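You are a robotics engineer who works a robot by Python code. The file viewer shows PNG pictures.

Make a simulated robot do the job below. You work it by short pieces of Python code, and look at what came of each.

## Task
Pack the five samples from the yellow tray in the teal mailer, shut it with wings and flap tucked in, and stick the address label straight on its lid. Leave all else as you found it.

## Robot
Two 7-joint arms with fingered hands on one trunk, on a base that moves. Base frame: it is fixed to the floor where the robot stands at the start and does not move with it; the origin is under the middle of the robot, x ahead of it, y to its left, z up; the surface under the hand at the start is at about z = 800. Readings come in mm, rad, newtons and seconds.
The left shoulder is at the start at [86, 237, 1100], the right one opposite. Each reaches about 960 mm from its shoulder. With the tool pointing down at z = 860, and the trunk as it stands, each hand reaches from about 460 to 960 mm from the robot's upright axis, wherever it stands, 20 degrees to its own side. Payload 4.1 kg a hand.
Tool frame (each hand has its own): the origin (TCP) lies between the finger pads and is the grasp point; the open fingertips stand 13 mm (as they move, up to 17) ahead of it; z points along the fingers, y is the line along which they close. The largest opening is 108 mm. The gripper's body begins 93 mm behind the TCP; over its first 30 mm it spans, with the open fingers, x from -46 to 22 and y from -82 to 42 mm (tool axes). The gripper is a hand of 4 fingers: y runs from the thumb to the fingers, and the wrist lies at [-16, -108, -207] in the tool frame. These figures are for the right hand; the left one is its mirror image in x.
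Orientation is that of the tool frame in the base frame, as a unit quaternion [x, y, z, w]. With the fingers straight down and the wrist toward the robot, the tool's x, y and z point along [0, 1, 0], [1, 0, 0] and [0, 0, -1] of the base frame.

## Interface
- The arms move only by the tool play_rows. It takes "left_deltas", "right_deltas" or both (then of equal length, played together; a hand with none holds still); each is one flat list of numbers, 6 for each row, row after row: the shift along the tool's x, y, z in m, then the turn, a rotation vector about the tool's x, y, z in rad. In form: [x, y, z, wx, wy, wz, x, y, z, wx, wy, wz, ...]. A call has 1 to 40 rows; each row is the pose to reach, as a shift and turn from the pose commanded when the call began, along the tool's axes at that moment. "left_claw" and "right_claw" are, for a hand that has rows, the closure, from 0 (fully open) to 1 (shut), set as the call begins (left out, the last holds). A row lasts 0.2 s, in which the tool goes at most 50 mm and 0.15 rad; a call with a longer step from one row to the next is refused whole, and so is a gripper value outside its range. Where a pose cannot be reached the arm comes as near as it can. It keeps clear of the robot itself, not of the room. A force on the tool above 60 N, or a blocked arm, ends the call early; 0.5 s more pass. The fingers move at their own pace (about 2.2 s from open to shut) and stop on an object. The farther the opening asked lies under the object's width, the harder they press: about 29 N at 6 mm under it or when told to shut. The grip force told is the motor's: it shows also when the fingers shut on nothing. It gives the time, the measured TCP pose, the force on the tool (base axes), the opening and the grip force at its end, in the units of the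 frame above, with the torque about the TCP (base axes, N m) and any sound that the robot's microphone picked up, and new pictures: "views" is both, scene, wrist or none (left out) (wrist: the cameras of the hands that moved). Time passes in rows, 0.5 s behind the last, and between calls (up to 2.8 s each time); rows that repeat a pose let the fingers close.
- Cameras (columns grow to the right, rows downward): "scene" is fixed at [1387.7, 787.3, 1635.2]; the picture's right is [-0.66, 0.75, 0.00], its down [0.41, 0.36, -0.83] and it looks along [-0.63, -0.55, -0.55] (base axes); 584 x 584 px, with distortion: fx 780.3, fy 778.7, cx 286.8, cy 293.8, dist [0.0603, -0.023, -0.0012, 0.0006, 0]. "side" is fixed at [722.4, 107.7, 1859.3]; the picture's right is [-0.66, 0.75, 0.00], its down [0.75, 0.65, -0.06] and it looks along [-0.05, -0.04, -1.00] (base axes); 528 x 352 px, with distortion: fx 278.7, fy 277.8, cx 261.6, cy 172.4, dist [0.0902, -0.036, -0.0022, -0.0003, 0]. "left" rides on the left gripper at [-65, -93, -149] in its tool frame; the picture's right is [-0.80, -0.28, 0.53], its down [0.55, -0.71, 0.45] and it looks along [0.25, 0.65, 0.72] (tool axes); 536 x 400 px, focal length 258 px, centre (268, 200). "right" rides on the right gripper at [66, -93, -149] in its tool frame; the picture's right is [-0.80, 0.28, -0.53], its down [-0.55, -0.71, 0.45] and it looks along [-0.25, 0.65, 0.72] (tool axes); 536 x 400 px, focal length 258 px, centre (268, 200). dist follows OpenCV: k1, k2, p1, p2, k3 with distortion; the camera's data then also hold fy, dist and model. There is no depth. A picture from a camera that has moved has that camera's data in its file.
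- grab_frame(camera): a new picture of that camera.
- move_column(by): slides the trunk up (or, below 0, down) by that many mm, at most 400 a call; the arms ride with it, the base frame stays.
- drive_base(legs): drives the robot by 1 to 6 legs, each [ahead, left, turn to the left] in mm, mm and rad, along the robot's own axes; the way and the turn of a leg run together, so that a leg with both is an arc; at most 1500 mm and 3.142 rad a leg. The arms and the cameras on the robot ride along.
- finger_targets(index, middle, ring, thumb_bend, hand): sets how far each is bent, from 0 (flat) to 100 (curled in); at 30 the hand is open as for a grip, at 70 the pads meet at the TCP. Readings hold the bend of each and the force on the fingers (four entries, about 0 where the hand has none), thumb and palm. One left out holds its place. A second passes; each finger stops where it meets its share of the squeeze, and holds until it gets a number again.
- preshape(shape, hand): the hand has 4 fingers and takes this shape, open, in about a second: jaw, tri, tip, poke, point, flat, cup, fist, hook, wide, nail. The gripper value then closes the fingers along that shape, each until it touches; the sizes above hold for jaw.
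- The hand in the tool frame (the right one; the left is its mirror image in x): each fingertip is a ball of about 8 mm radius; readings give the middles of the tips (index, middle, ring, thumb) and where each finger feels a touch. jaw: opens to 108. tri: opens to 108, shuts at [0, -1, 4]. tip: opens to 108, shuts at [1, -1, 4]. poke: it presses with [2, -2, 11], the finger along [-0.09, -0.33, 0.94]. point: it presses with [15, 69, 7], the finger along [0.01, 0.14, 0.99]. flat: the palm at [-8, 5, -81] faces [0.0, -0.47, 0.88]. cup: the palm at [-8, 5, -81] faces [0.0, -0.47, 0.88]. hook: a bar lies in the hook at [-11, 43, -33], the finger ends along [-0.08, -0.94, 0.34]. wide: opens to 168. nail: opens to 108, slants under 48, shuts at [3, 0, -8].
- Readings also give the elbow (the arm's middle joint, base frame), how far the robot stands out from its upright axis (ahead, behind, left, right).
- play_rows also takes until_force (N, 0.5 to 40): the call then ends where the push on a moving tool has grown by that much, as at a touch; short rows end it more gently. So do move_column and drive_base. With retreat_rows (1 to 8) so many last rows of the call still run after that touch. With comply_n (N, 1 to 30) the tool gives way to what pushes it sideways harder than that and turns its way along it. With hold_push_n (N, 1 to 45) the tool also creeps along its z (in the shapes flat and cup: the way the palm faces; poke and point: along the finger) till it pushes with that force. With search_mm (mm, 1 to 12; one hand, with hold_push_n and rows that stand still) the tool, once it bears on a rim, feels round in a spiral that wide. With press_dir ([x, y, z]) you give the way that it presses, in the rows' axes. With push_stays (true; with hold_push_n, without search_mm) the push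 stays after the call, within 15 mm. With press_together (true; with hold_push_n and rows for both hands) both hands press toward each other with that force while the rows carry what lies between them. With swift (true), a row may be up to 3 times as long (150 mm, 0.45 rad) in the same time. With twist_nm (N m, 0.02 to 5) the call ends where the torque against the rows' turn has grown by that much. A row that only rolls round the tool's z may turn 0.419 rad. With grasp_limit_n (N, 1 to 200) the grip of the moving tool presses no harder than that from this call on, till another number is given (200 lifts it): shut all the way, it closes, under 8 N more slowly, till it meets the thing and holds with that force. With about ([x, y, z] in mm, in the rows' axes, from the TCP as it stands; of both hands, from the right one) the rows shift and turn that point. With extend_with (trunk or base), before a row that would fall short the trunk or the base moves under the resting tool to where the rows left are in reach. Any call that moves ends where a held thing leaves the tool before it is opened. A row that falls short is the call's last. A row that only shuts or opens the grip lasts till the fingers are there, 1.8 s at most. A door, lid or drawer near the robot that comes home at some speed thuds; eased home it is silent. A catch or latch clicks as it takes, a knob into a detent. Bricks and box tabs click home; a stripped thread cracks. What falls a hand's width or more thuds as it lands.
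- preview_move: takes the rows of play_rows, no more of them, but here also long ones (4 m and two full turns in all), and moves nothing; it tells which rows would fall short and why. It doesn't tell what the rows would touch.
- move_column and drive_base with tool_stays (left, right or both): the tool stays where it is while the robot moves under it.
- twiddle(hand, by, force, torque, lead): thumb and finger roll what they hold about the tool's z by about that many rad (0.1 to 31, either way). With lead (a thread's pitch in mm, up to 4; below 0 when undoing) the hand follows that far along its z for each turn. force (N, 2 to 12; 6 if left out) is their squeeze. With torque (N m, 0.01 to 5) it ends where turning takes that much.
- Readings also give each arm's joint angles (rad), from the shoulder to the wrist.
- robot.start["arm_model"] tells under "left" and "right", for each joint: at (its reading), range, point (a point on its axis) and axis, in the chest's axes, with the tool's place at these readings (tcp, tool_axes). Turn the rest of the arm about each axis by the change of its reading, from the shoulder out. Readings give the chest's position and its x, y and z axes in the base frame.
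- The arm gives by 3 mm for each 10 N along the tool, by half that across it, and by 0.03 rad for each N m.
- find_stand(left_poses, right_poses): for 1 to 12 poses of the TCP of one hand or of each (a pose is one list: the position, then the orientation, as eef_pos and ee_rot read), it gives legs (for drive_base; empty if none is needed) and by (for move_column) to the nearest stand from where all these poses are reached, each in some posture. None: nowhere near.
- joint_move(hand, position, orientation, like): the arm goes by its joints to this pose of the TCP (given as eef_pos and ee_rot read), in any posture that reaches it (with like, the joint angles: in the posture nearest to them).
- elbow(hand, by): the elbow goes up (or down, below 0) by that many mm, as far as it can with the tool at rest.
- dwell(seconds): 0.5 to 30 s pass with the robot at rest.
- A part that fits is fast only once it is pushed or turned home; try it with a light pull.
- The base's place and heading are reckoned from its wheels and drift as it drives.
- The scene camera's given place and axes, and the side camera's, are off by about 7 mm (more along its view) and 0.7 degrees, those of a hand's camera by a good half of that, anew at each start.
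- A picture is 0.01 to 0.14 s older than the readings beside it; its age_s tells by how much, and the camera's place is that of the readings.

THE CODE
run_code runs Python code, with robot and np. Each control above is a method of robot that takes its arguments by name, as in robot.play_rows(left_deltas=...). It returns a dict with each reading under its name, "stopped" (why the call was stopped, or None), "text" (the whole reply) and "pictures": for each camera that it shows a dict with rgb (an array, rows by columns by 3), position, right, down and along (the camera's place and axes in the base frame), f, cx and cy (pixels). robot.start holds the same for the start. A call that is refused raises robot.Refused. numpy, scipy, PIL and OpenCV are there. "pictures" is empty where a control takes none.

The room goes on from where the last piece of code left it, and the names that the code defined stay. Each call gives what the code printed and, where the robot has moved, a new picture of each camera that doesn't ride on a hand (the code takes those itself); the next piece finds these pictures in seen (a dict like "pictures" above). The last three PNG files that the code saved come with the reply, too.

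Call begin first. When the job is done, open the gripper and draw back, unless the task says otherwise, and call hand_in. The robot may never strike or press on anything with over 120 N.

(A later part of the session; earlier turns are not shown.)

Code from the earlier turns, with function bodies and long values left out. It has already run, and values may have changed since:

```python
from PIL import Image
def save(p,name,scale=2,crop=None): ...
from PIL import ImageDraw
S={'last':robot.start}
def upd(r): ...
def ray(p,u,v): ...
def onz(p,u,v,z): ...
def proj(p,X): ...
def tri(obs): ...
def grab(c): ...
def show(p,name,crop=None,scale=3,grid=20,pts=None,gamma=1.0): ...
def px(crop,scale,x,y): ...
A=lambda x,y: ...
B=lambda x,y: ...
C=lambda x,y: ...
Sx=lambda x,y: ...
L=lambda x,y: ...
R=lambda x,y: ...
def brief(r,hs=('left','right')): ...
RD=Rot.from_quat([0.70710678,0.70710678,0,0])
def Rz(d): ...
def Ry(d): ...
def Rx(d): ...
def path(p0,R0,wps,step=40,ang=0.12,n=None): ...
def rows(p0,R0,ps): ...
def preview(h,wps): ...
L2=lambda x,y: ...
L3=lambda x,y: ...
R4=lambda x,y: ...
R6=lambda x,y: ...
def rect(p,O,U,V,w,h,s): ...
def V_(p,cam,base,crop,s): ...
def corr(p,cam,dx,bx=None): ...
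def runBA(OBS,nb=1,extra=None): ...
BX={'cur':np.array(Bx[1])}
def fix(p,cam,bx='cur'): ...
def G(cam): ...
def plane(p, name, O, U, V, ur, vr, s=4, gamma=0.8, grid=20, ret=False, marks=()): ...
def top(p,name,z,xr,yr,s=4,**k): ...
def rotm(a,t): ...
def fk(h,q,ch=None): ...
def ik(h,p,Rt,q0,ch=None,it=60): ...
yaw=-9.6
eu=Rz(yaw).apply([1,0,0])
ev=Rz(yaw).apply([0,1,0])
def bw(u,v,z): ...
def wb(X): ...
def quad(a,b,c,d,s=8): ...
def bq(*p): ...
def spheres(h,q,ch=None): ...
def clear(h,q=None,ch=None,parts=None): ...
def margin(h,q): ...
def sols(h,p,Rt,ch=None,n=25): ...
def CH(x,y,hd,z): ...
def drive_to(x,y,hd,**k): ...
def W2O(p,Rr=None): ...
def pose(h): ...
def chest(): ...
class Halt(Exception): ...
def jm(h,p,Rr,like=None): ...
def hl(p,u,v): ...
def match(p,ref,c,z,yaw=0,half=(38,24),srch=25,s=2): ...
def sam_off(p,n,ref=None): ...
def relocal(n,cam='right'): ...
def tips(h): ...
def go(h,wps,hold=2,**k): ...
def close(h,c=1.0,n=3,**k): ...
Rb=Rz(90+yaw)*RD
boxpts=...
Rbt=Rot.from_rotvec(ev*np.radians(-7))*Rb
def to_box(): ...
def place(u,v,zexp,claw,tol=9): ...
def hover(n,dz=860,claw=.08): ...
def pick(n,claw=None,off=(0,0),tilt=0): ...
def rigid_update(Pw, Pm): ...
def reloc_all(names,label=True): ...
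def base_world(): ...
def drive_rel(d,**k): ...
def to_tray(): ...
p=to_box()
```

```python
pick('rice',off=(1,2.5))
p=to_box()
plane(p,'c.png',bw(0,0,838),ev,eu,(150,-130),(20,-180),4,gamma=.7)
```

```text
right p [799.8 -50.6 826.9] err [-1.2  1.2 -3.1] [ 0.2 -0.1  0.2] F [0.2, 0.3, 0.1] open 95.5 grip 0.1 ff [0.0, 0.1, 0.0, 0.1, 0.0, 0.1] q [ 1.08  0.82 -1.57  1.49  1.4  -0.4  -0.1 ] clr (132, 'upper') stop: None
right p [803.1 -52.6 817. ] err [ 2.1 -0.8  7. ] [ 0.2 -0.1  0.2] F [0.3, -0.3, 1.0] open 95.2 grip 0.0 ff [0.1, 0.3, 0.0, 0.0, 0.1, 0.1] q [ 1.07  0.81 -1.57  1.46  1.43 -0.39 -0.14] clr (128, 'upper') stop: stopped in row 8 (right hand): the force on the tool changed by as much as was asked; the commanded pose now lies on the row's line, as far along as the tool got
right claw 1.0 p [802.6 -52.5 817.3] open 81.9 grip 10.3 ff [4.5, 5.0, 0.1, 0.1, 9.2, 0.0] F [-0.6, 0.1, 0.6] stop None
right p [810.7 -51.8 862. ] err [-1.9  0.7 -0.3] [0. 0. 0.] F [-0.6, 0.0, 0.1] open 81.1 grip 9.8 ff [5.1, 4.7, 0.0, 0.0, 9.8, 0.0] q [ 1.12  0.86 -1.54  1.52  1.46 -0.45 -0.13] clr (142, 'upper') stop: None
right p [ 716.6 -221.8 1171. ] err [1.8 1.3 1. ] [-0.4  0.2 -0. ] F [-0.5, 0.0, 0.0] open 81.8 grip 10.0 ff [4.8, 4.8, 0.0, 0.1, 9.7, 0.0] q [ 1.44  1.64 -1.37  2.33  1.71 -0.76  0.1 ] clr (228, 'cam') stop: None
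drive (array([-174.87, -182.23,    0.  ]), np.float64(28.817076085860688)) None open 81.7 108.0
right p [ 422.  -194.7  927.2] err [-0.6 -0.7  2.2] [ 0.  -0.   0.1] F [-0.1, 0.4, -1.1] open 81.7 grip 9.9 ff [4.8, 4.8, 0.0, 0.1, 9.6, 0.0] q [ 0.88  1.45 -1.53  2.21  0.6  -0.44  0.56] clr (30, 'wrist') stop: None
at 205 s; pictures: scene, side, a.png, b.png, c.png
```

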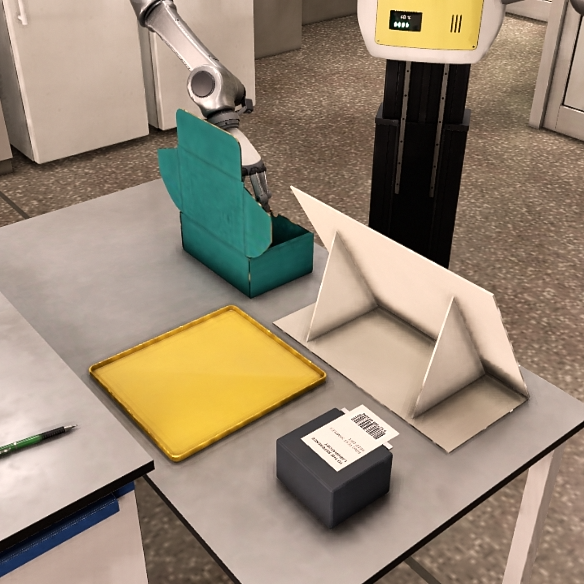

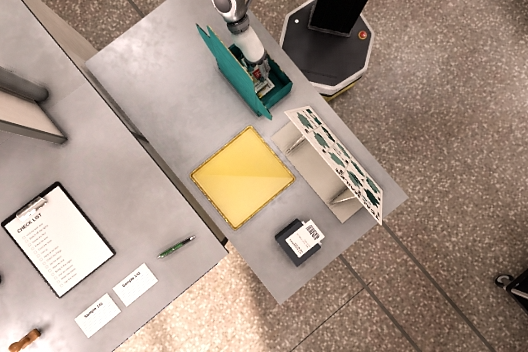

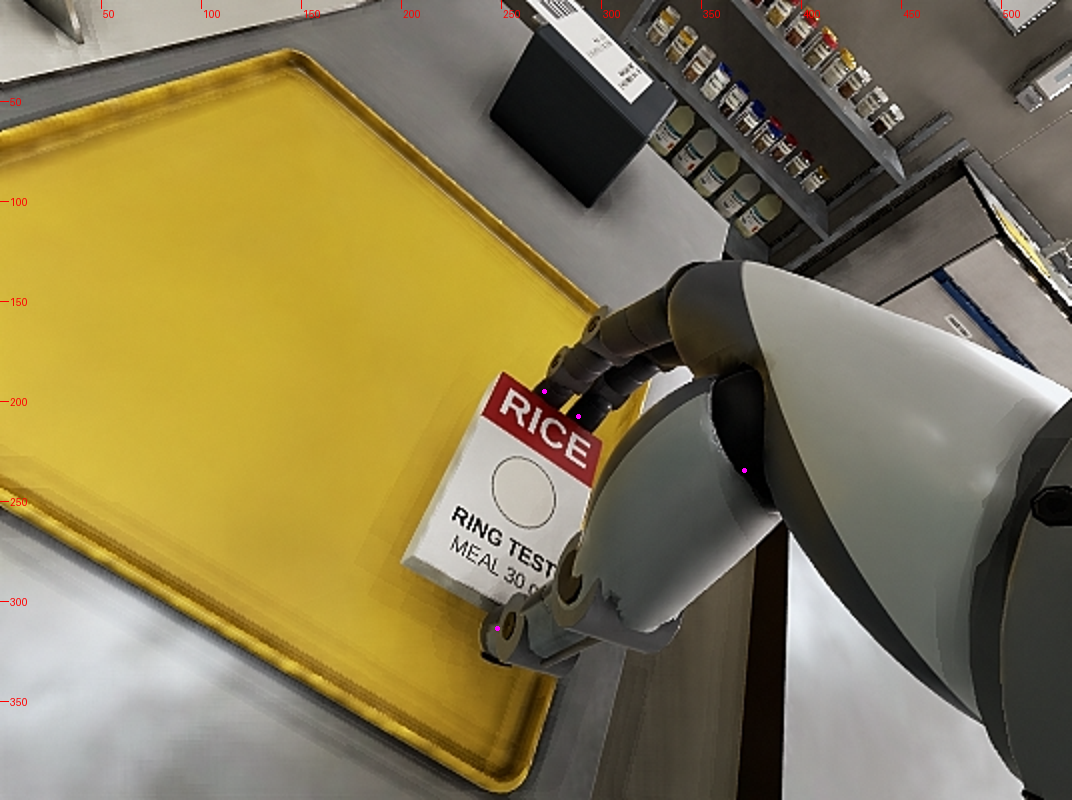

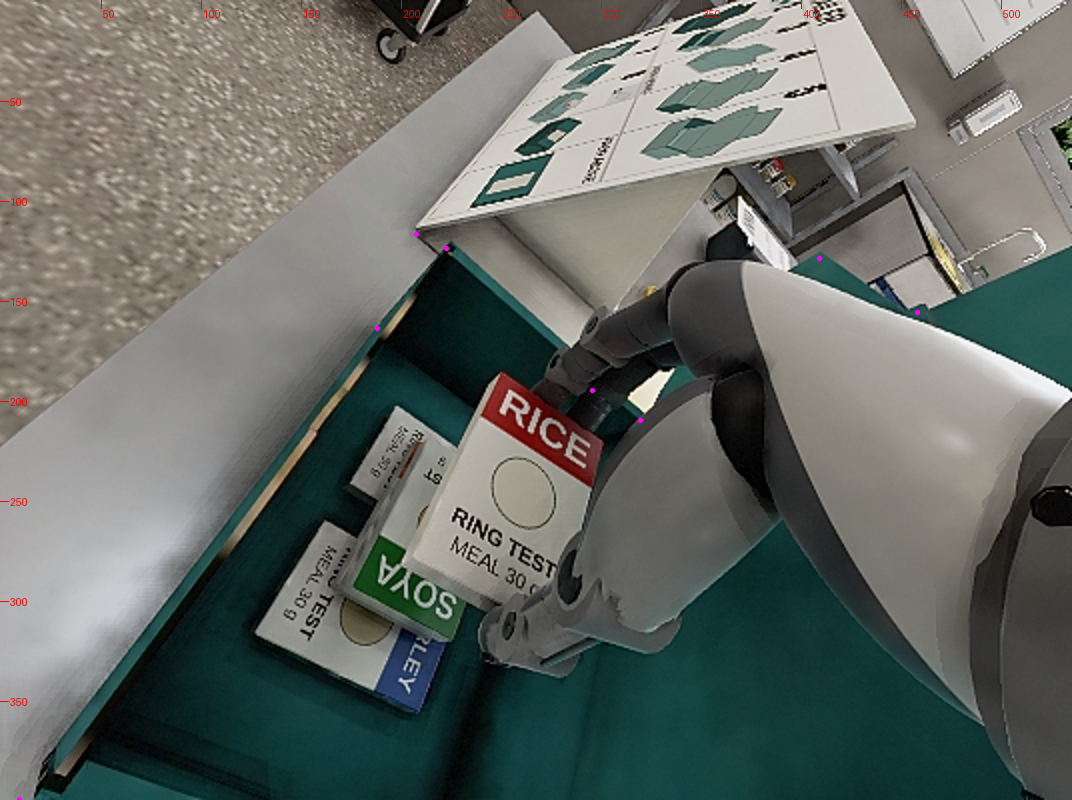

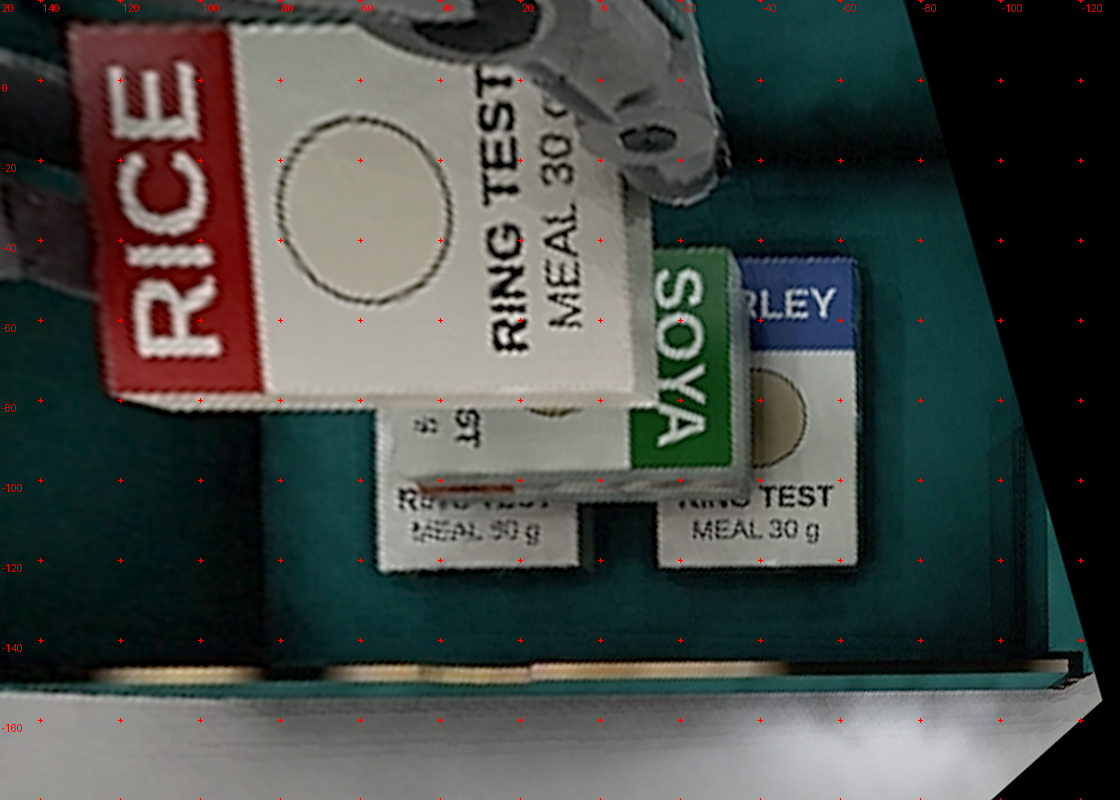

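```python
place(-69,8,854,0.10)
```

```text
right p [ 433.1 -186.3  896.3] err [ 0.3  1.3 -2.7] [ 0.   0.2 -0. ] F [0.7, 0.0, -0.5] open 81.7 grip 9.9 ff [5.4, 4.6, 0.0, 0.1, 10.0, 0.1] q [ 0.84  1.38 -1.52  2.12  0.57 -0.41  0.55] clr (20, 'wrist') stop: None
right p [ 433.4 -188.8  850.6] err [ 0.6 -1.2  2.6] [ 0.1 -0.1 -0. ] F [0.3, -0.1, 1.7] open 81.4 grip 9.8 ff [4.7, 5.0, 0.1, 0.0, 10.0, 0.0] q [ 0.73  1.3  -1.48  2.03  0.48 -0.38  0.56] clr (20, 'wrist') stop: stopped in row 20 (right hand): the force on the tool changed by as much as was asked; the commanded pose now lies on the row's line, as far along as the tool got
right claw 0.1 p [ 433.5 -188.8  850.5] open 98.6 grip 0.0 ff [0.1, 0.0, 0.0, 0.0, 0.1, 0.0] F [0.0, 0.7, 0.3] stop None
right p [ 422.2 -184.   936.6] err [0.3 1.8 1.6] [ 0.1 -0.3 -0.2] F [0.7, 0.4, 0.7] open 98.6 grip 0.1 ff [0.1, 0.0, 0.1, 0.1, 0.1, 0.0] q [ 0.88  1.44 -1.5   2.23  0.62 -0.47  0.55] clr (33, 'wrist') stop: None
at 215 s; pictures: scene, side, a.png, b.png, c.png
```

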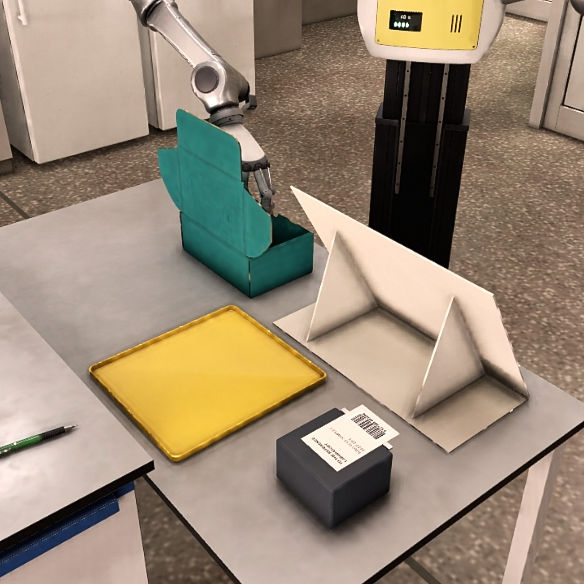

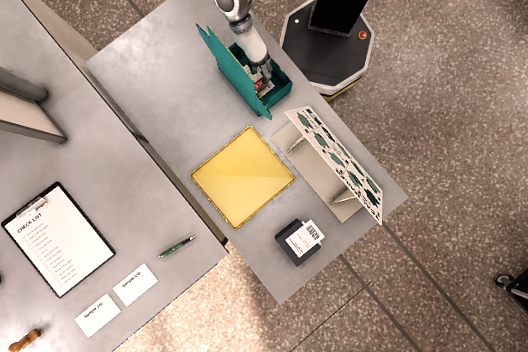

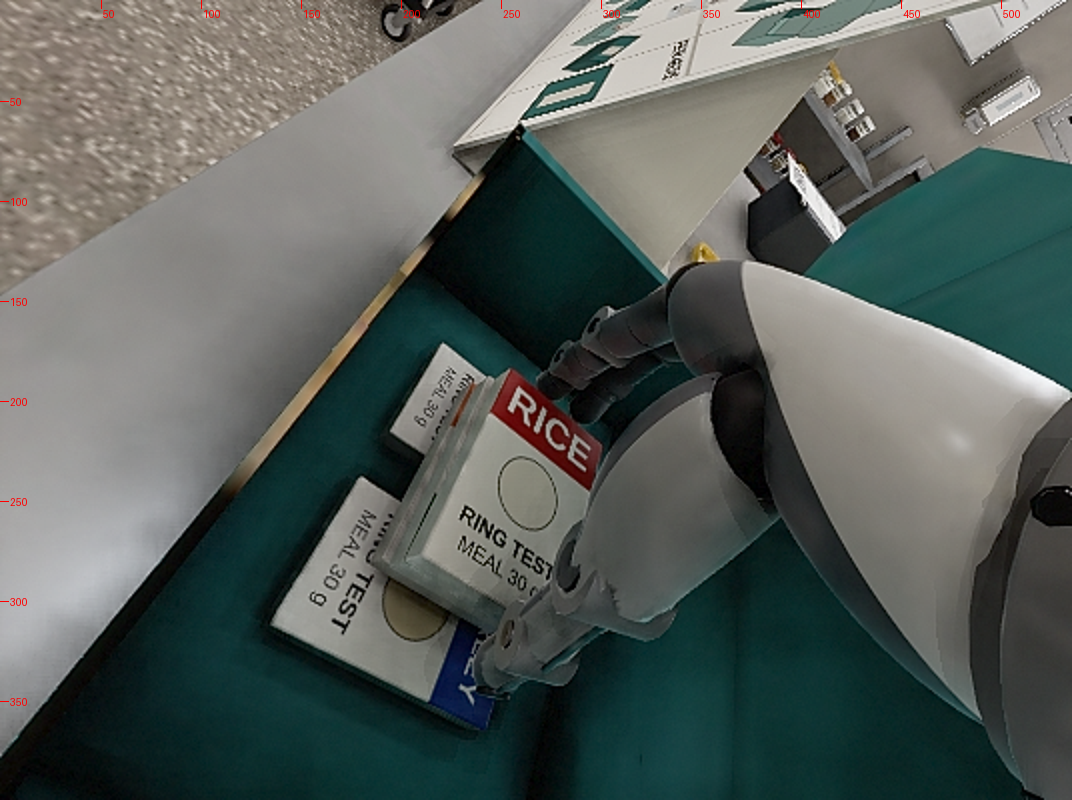

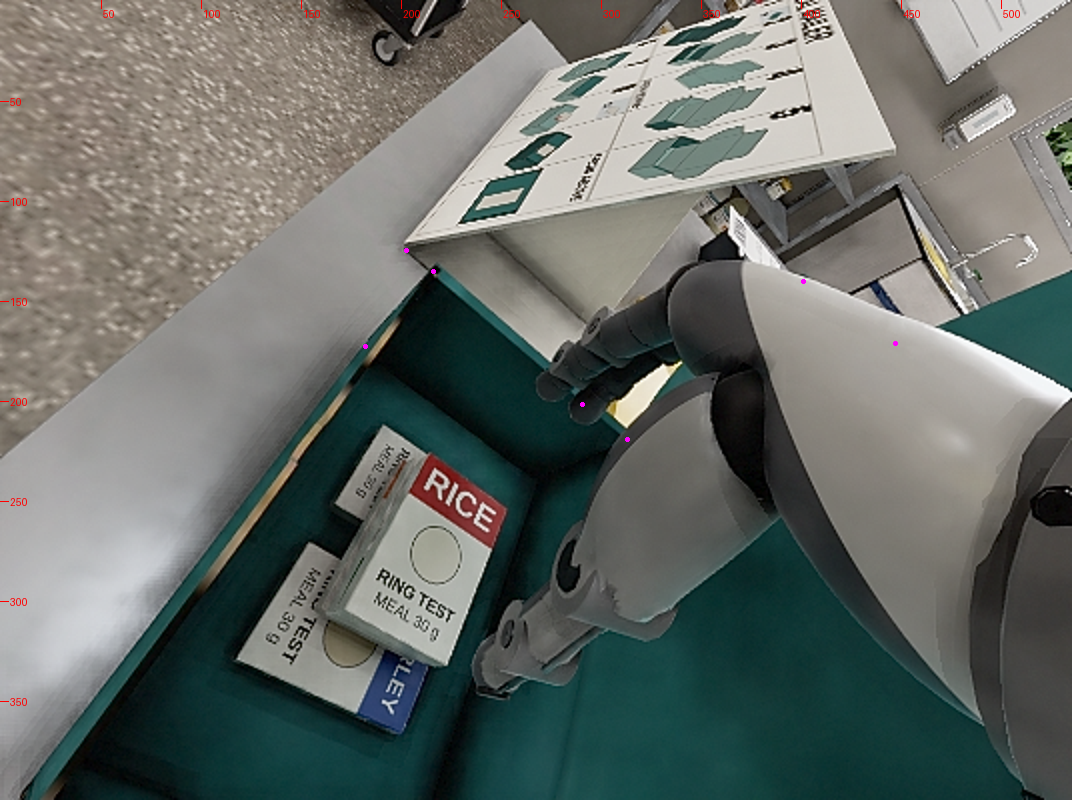

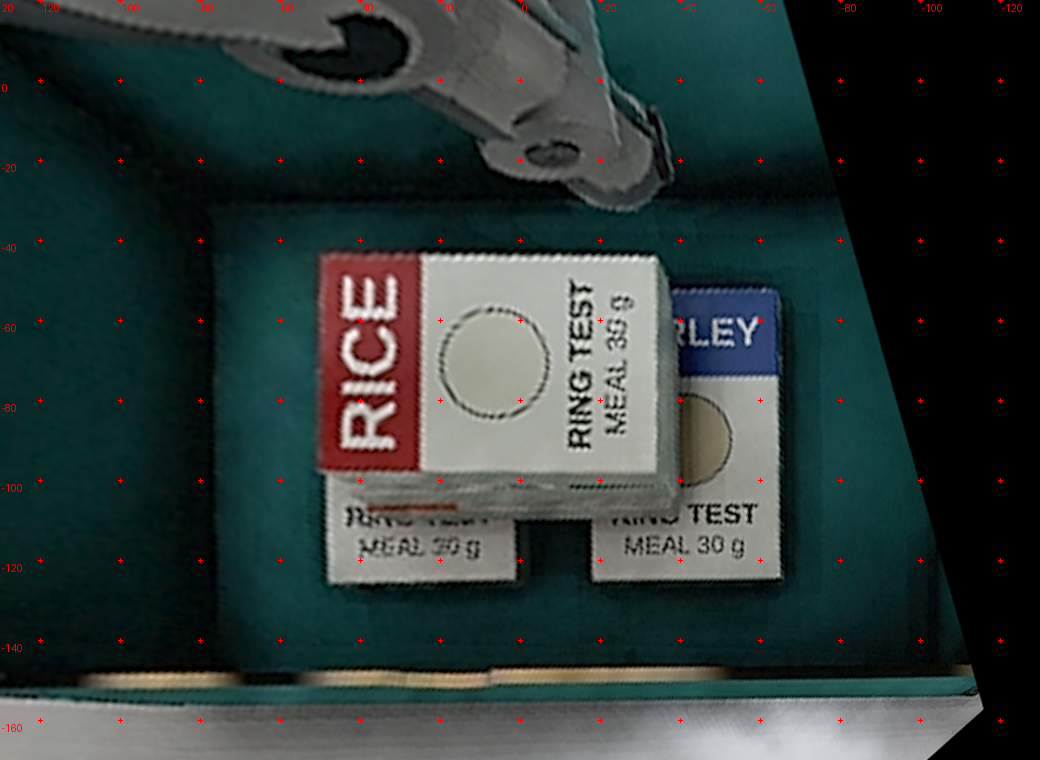

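```python
go('right',[(bw(-90,20,1000),Rbt),(bw(-90,20,1180),Rb)],step=40)
def drive_w(X,hd):
    b,h0=base_world(); d=Rz(-h0).apply(np.r_[X[:2],0]-b)
    legs=[[float(d[0]),float(d[1]),0.]]
    if abs(hd-h0)>.3: legs.append([0,0,float(np.radians(hd-h0))])
    r=upd(robot.drive_base(legs=legs)); b,h0=base_world(); print('drive',wb(b),h0,r['stopped'],wb(pose('left')[0]),wb(pose('right')[0]))
    if r['stopped']: raise Halt(r['stopped'])
assert pose('right')[0][2]>1170 and pose('left')[0][2]>1150
drive_w(bw(-620,0,0),yaw)
r=upd(robot.preshape(shape='jaw',hand='right'))
for a_ in [(0,100,100,100),(15,100,100,100),(15,100,100,60)]:
    r=upd(robot.finger_targets(index=a_[0],middle=a_[1],ring=a_[2],thumb_bend=a_[3],hand='right')); r=upd(robot.dwell(seconds=1))
    print(a_,r['right_bend'],r['right_fingertips'])
show(G('right'),'a.png',scale=2,grid=50,pts=np.r_[boxpts,tips('right')],gamma=.7)
```

```text
right p [ 414.2 -171.2 1177.2] err [ 0.2  1.1 -2.8] [-0.2  0.5  0.5] F [-0.9, -0.8, 0.6] open 98.6 grip 0.0 ff [0.0, 0.0, 0.0, 0.0, 0.0, 0.0] q [ 1.51  1.66 -1.4   2.33  1.76 -0.78  0.09] clr (144, 'palm') stop: None
drive [-617.9    -3.89    0.  ] -9.456504628878305 None [-115.89  579.53 1180.2 ] [ -95.64 -273.67 1177.5 ]
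(0, 100, 100, 100) [18.0, 67.0, 67.0, 90.0] [[10.0, 81.4, -4.7], [-10.9, 17.4, -1.6], [-30.6, 12.8, -2.9], [10.2, 29.1, -22.0]]
(15, 100, 100, 100) [15.0, 85.0, 84.0, 100.0] [[10.7, 86.5, -8.7], [-9.9, -16.4, -29.1], [-24.8, -19.9, -30.0], [13.3, 39.2, -38.6]]
(15, 100, 100, 60) [14.0, 92.0, 92.0, 73.0] [[9.4, 84.7, -8.3], [-11.0, -21.0, -44.8], [-25.0, -22.8, -51.2], [4.2, 3.2, -5.0]]
at 227 s; pictures: scene, side, a.png
```

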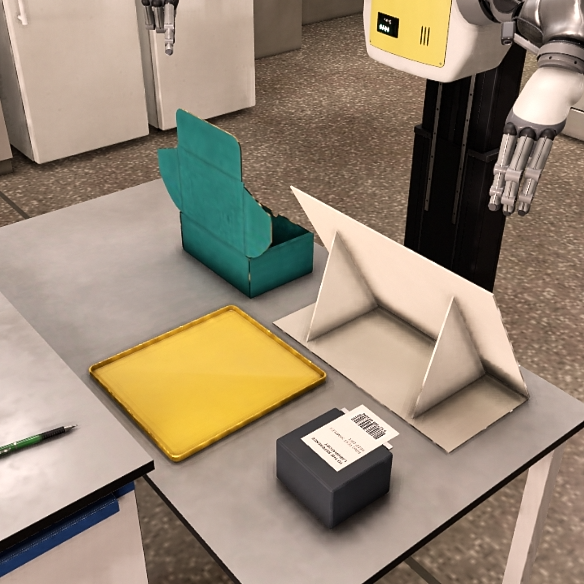

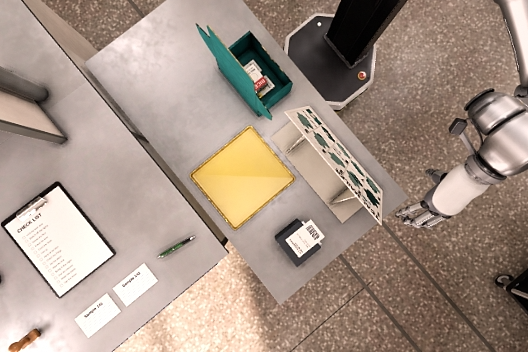

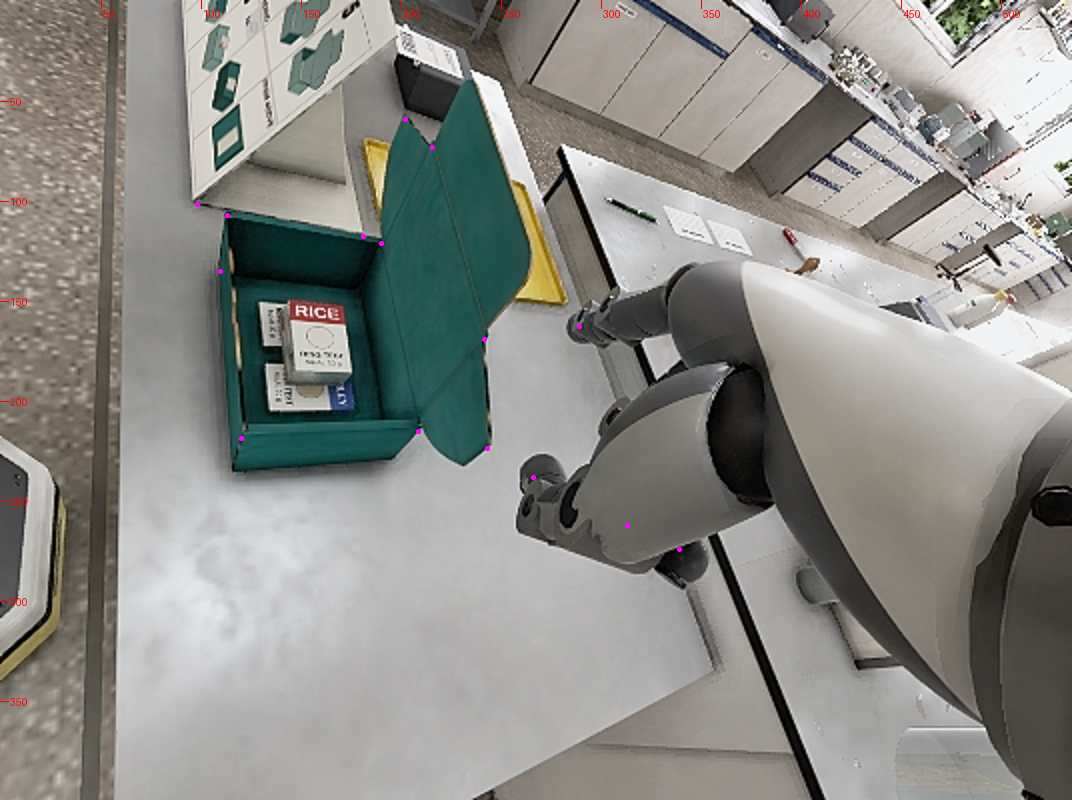

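```python
def fingers(h,i,m,rg,t,wait=2):
    r=upd(robot.finger_targets(index=i,middle=m,ring=rg,thumb_bend=t,hand=h))
    if wait: r=upd(robot.dwell(seconds=wait))
    print(h,r[h+'_bend'],r[h+'_fingertips'],r[h+'_finger forces'])
fingers('right',0,100,100,100,3)
print(S['last']['left_joint angles'],S['last']['right_joint angles'])
go('left',[(bw(-130,450,1200),Rz(-30)*RD),(bw(-130,300,1220),Rz(-70)*RD)])
show(G('left'),'a.png',scale=2,grid=50,pts=np.r_[boxpts,tips('right')],gamma=.7)
```

```text
right [0.0, 96.0, 100.0, 100.0] [[13.0, 103.9, -27.2], [-11.3, -13.6, -53.9], [-26.9, -11.0, -68.2], [11.7, 36.9, -31.9]] [0.0, 0.1, 0.0, 0.0, 0.0, 0.1]
[0.119, 1.211, 0.368, 2.112, 0.995, -1.695, 0.705] [1.51, 1.66, -1.396, 2.334, 1.763, -0.775, 0.086]
left p [ 420.6  108.2 1219.6] err [-0.8 -2.3 -0.4] [ 0.2  0.3 -0.2] F [-0.3, -0.4, -0.1] open 108.0 grip 0.0 ff [0.0, 0.0, 0.0, 0.0, 0.0, 0.0] q [ 0.6   1.13  0.09  2.28  1.77 -1.66  0.02] clr (243, 'palm') stop: None
at 235 s; pictures: scene, side, a.png
```

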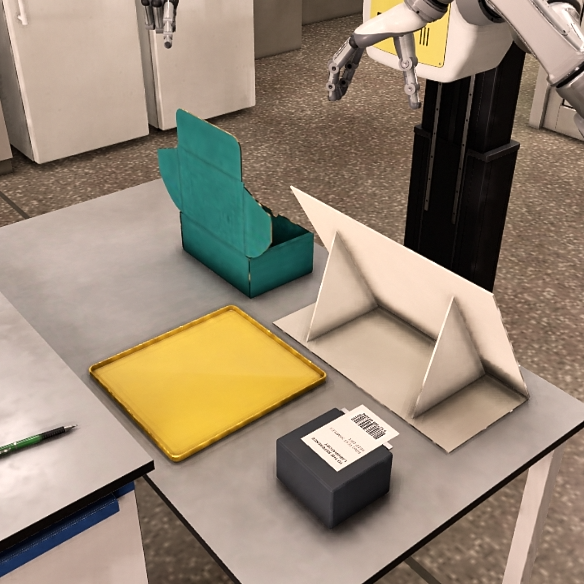

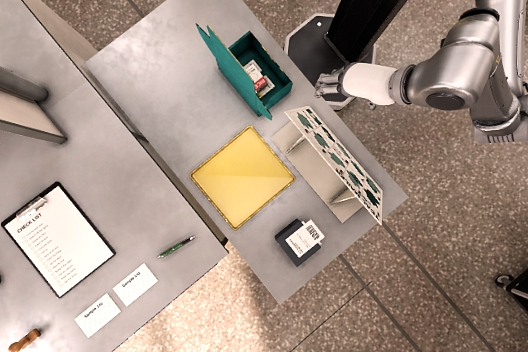

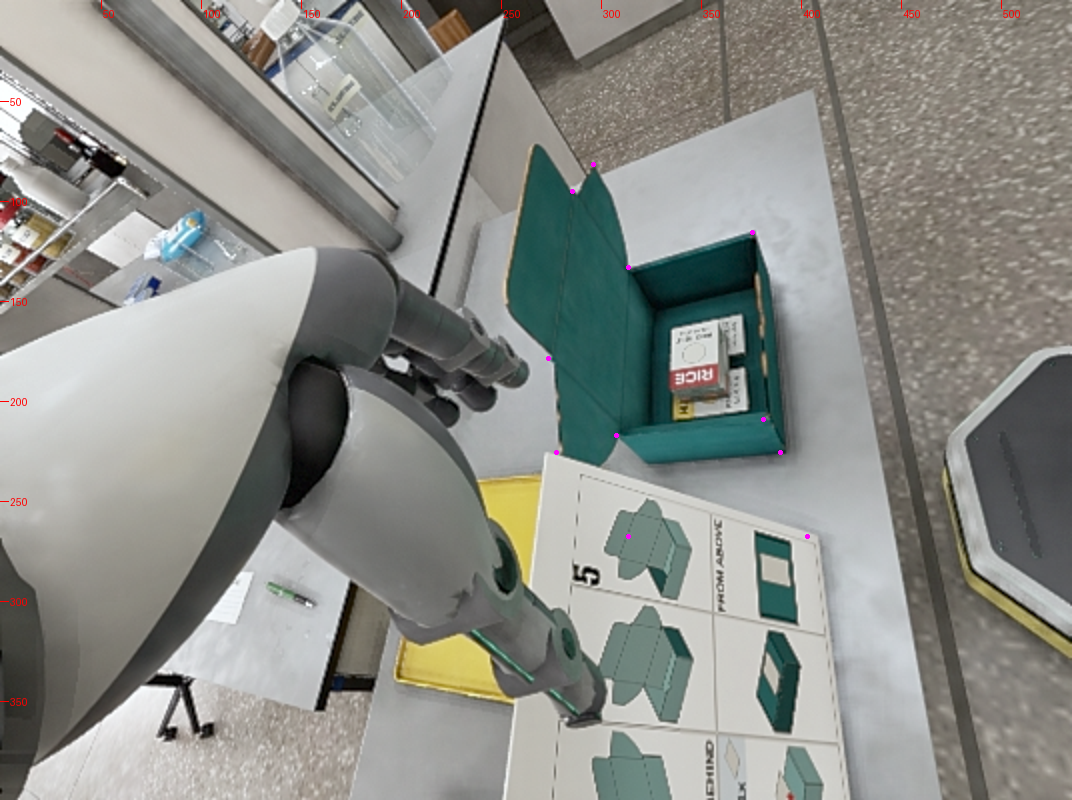

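```python
def tipoff(h,i=0): return np.array(S['last'][h+'_fingertips'][i],float)
def tipgo(h,wps,off=None,**k):
    off=tipoff(h) if off is None else off
    R0=pose(h)[1]; W=[]
    for p,Rr in wps:
        R0=R0 if Rr is None else Rr
        W.append((np.array(p,float)-R0.apply(off),R0))
    k.setdefault('quiet',True)
    r=go(h,W,**k)
    print(h,'tip(uvz)',wb(tips(h)[0]).round(1),'F',r[h+'_wrist_force'],'ff',r[h+'_finger forces'],'q',np.array(r[h+'_joint angles']),'clr',clear(h),'stop',r['stopped'])
    return r
def model(lid=90,wl=0,wr=0,fl=0):
    # lid angle from closed; wing and flap folds from flat
    a_=np.radians(lid); al=np.array([-np.cos(a_),0,np.sin(a_)]); nn=np.array([-np.sin(a_),0,-np.cos(a_)]); vv=np.array([0,1.,0]); H=np.array([0,0,888.])
    L_=[[H+vv*106,H+vv*106+al*149,H-vv*106+al*149,H-vv*106]]
    for s,w in((1,wl),(-1,wr)):
        w=np.radians(w);d=vv*s*np.cos(w)+nn*np.sin(w)
        L_.append([H+vv*s*106.5+al*x+d*y for x,y in[(2,0),(5,15),(12,30),(22,45),(35,58),(50,70),(64,79),(115,79),(144,0)]])
    f=np.radians(fl);d=al*np.cos(f)+nn*np.sin(f)
    L_.append([H+al*149+vv*x+d*y for x,y in[(102,0),(102,62),(97,74),(85,79),(-85,79),(-97,74),(-102,62),(-102,0)]])
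    L_.append([np.array(x,float) for x in[(0,119,887),(-153,119,887),(-153,-119,887),(0,-119,887),(0,119,887),(0,119,799),(-153,119,799),(-153,119,887)]])
    return [np.array([bw(*x) for x in l]) for l in L_]
def showm(p,name,crop,scale,st,gamma=.7,pts=None):
    show(p,name,crop=crop,scale=scale,grid=20,gamma=gamma,pts=pts)
    if st is None: return
    im=Image.open(name);d=ImageDraw.Draw(im)
    for l in model(*st):
        q=(proj(p,l)+.5-np.array(crop[:2]))*scale; d.line([tuple(x) for x in q],fill=(255,255,0),width=1)
    im.save(name)
def look(st=None,cam='left',crop=(230,40,430,260),scale=4.5):
    showm(G(cam),'a.png',crop,scale,st)
    showm(G('side'),'b.png',(175,0,315,130),6.5,st)
    showm(G('scene'),'c.png',(110,80,340,320),4,st)
tipgo('right',[(bw(-60,-260,1150),Rb),(bw(20,-240,1000),Rb),(bw(20,-166,978),Rb)],step=25)
look((90,0,0,0))
```

```text
right tip(uvz) [  18.5 -167.3  978.3] F [-1.2, -0.1, -0.1] ff [0.0, 0.0, 0.1, 0.1, 0.0, 0.1] q [ 1.21  1.08 -1.4   1.48  2.19 -0.95 -1.21] clr (93, 'palm') stop None
at 239 s; pictures: scene, side, a.png, b.png, c.png
```

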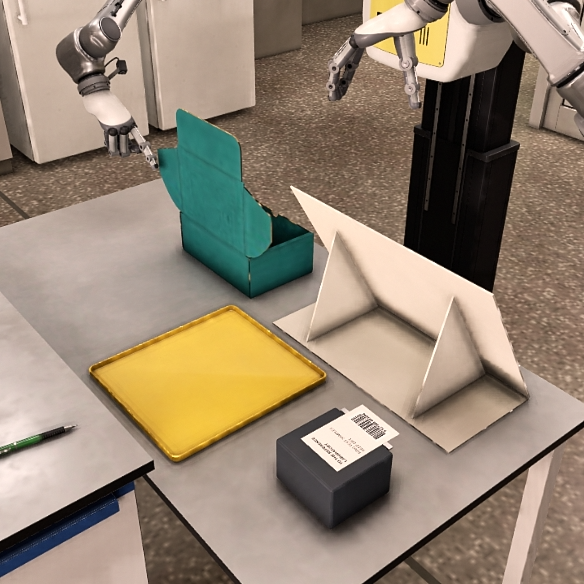

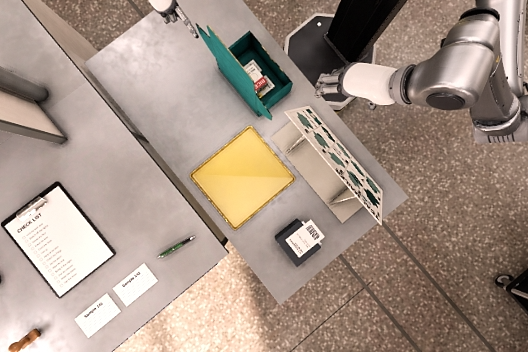

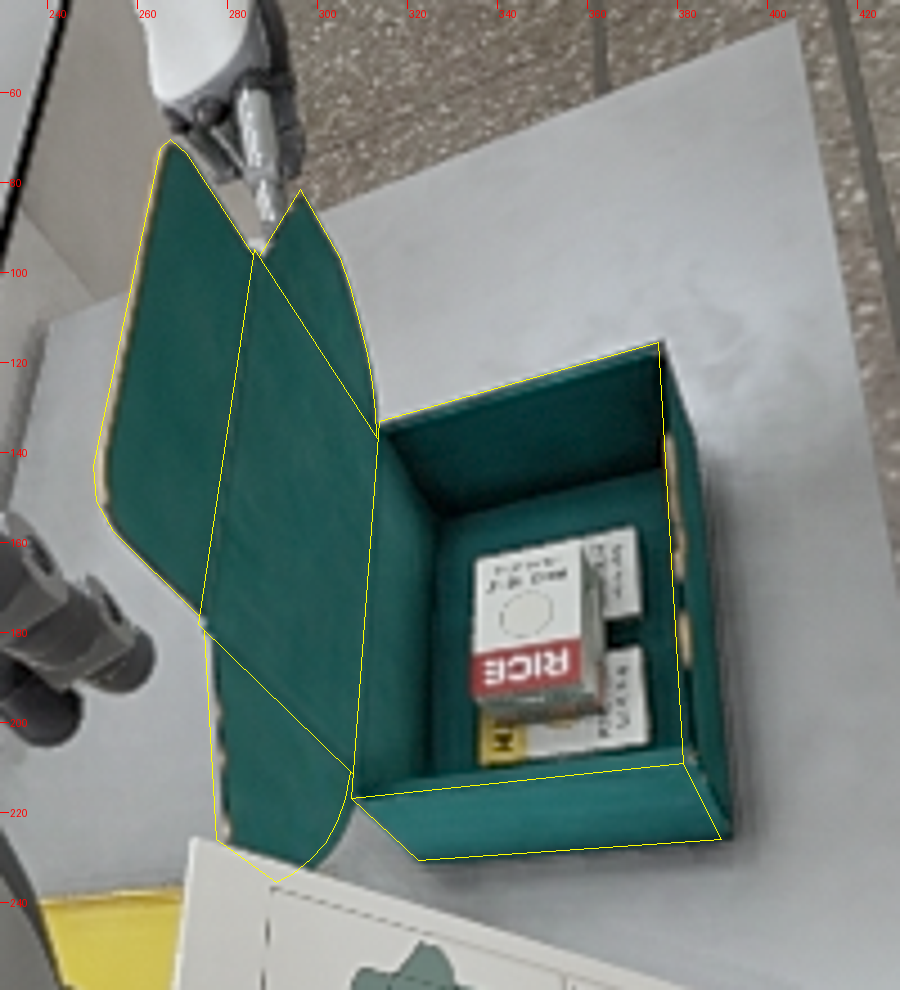

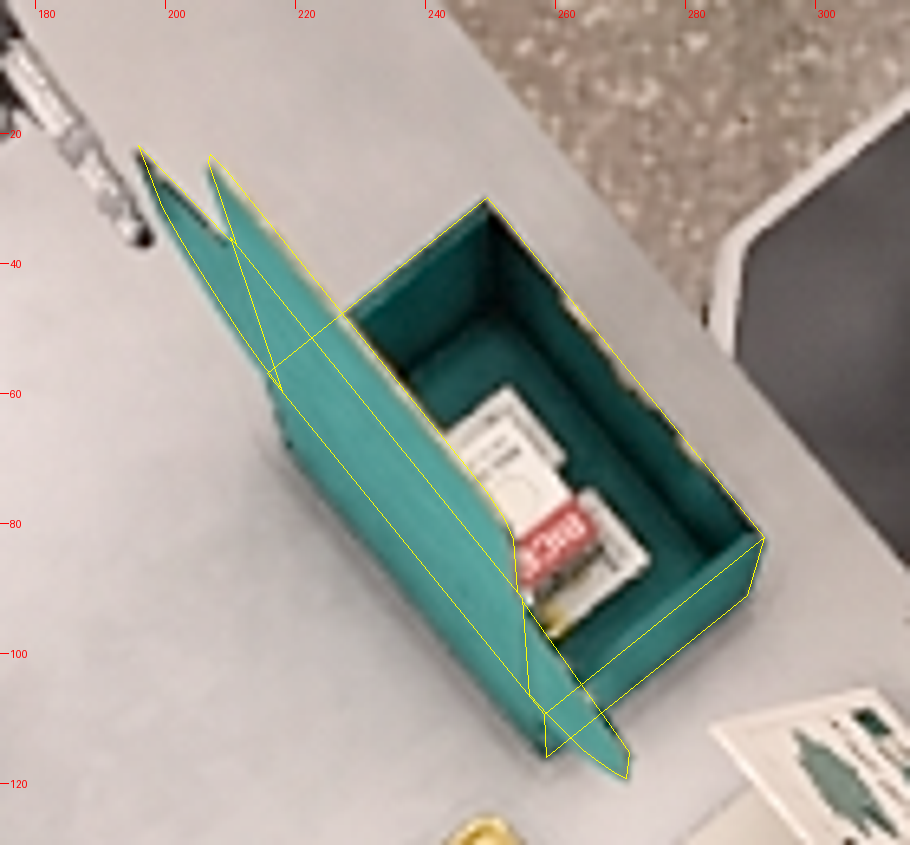

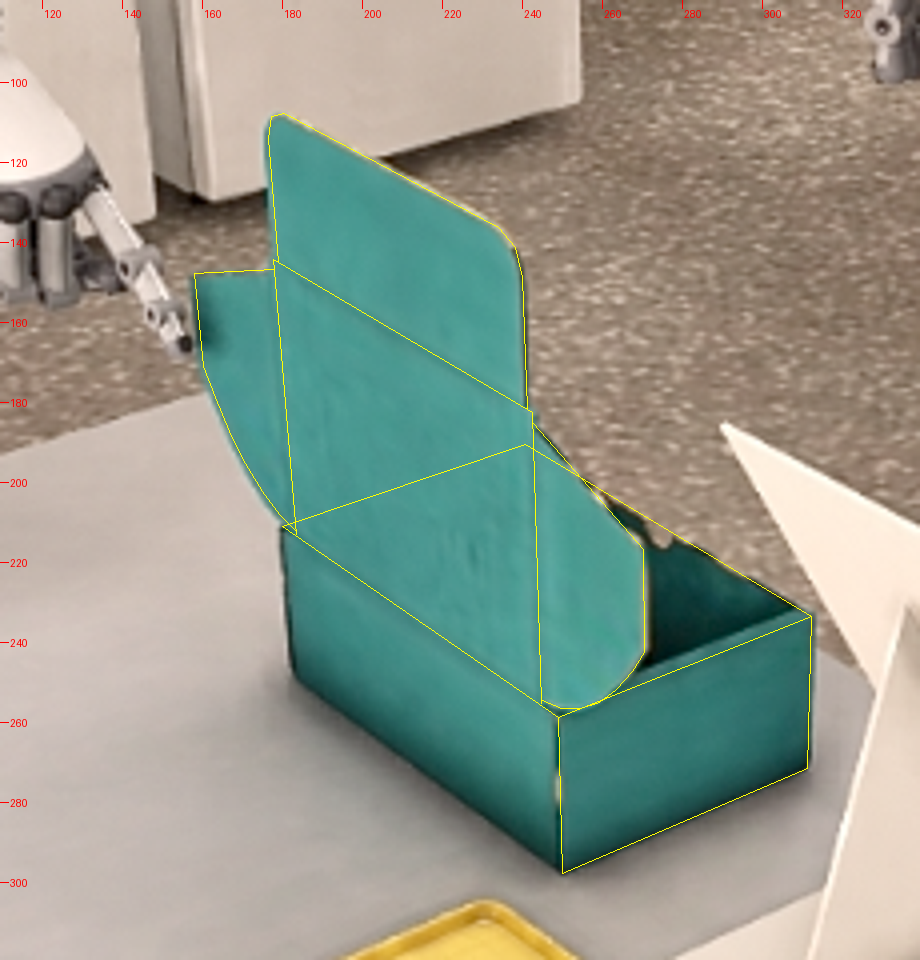

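```python
def wingpt(th,s=-1,r=62,z=955,gap=9.5):
    t=np.radians(th)
    return bw(-r*np.sin(t)+gap*np.cos(t), s*(106.5+r*np.cos(t)+gap*np.sin(t)), z)
tipgo('right',[(bw(18,-168,955),Rb)],step=15)
tipgo('right',[(wingpt(t),Rb) for t in (0,5,10,15,20)],step=6)
tipgo('right',[(wingpt(t),Rb) for t in (25,30,35,40)],step=6)
look((90,0,40,0))
```

```text
right tip(uvz) [  18.4 -167.8  952.7] F [0.5, 0.8, 0.5] ff [0.1, 0.0, 0.0, 0.0, 0.0, 0.0] q [ 1.18  1.05 -1.4   1.46  2.17 -0.92 -1.22] clr (84, 'palm') stop None
right tip(uvz) [ -12.8 -169.3  954.9] F [1.1, -0.2, -0.2] ff [0.4, 0.0, 0.0, 0.0, 0.0, 0.0] q [ 1.18  1.12 -1.43  1.6   2.16 -0.86 -1.17] clr (79, 'palm') stop None
right tip(uvz) [ -29.7 -160.9  953.8] F [0.2, -1.0, 0.1] ff [0.5, 0.0, 0.0, 0.0, 0.0, 0.1] q [ 1.17  1.16 -1.45  1.7   2.12 -0.8  -1.12] clr (69, 'palm') stop None
at 245 s; pictures: scene, side, a.png, b.png, c.png
```

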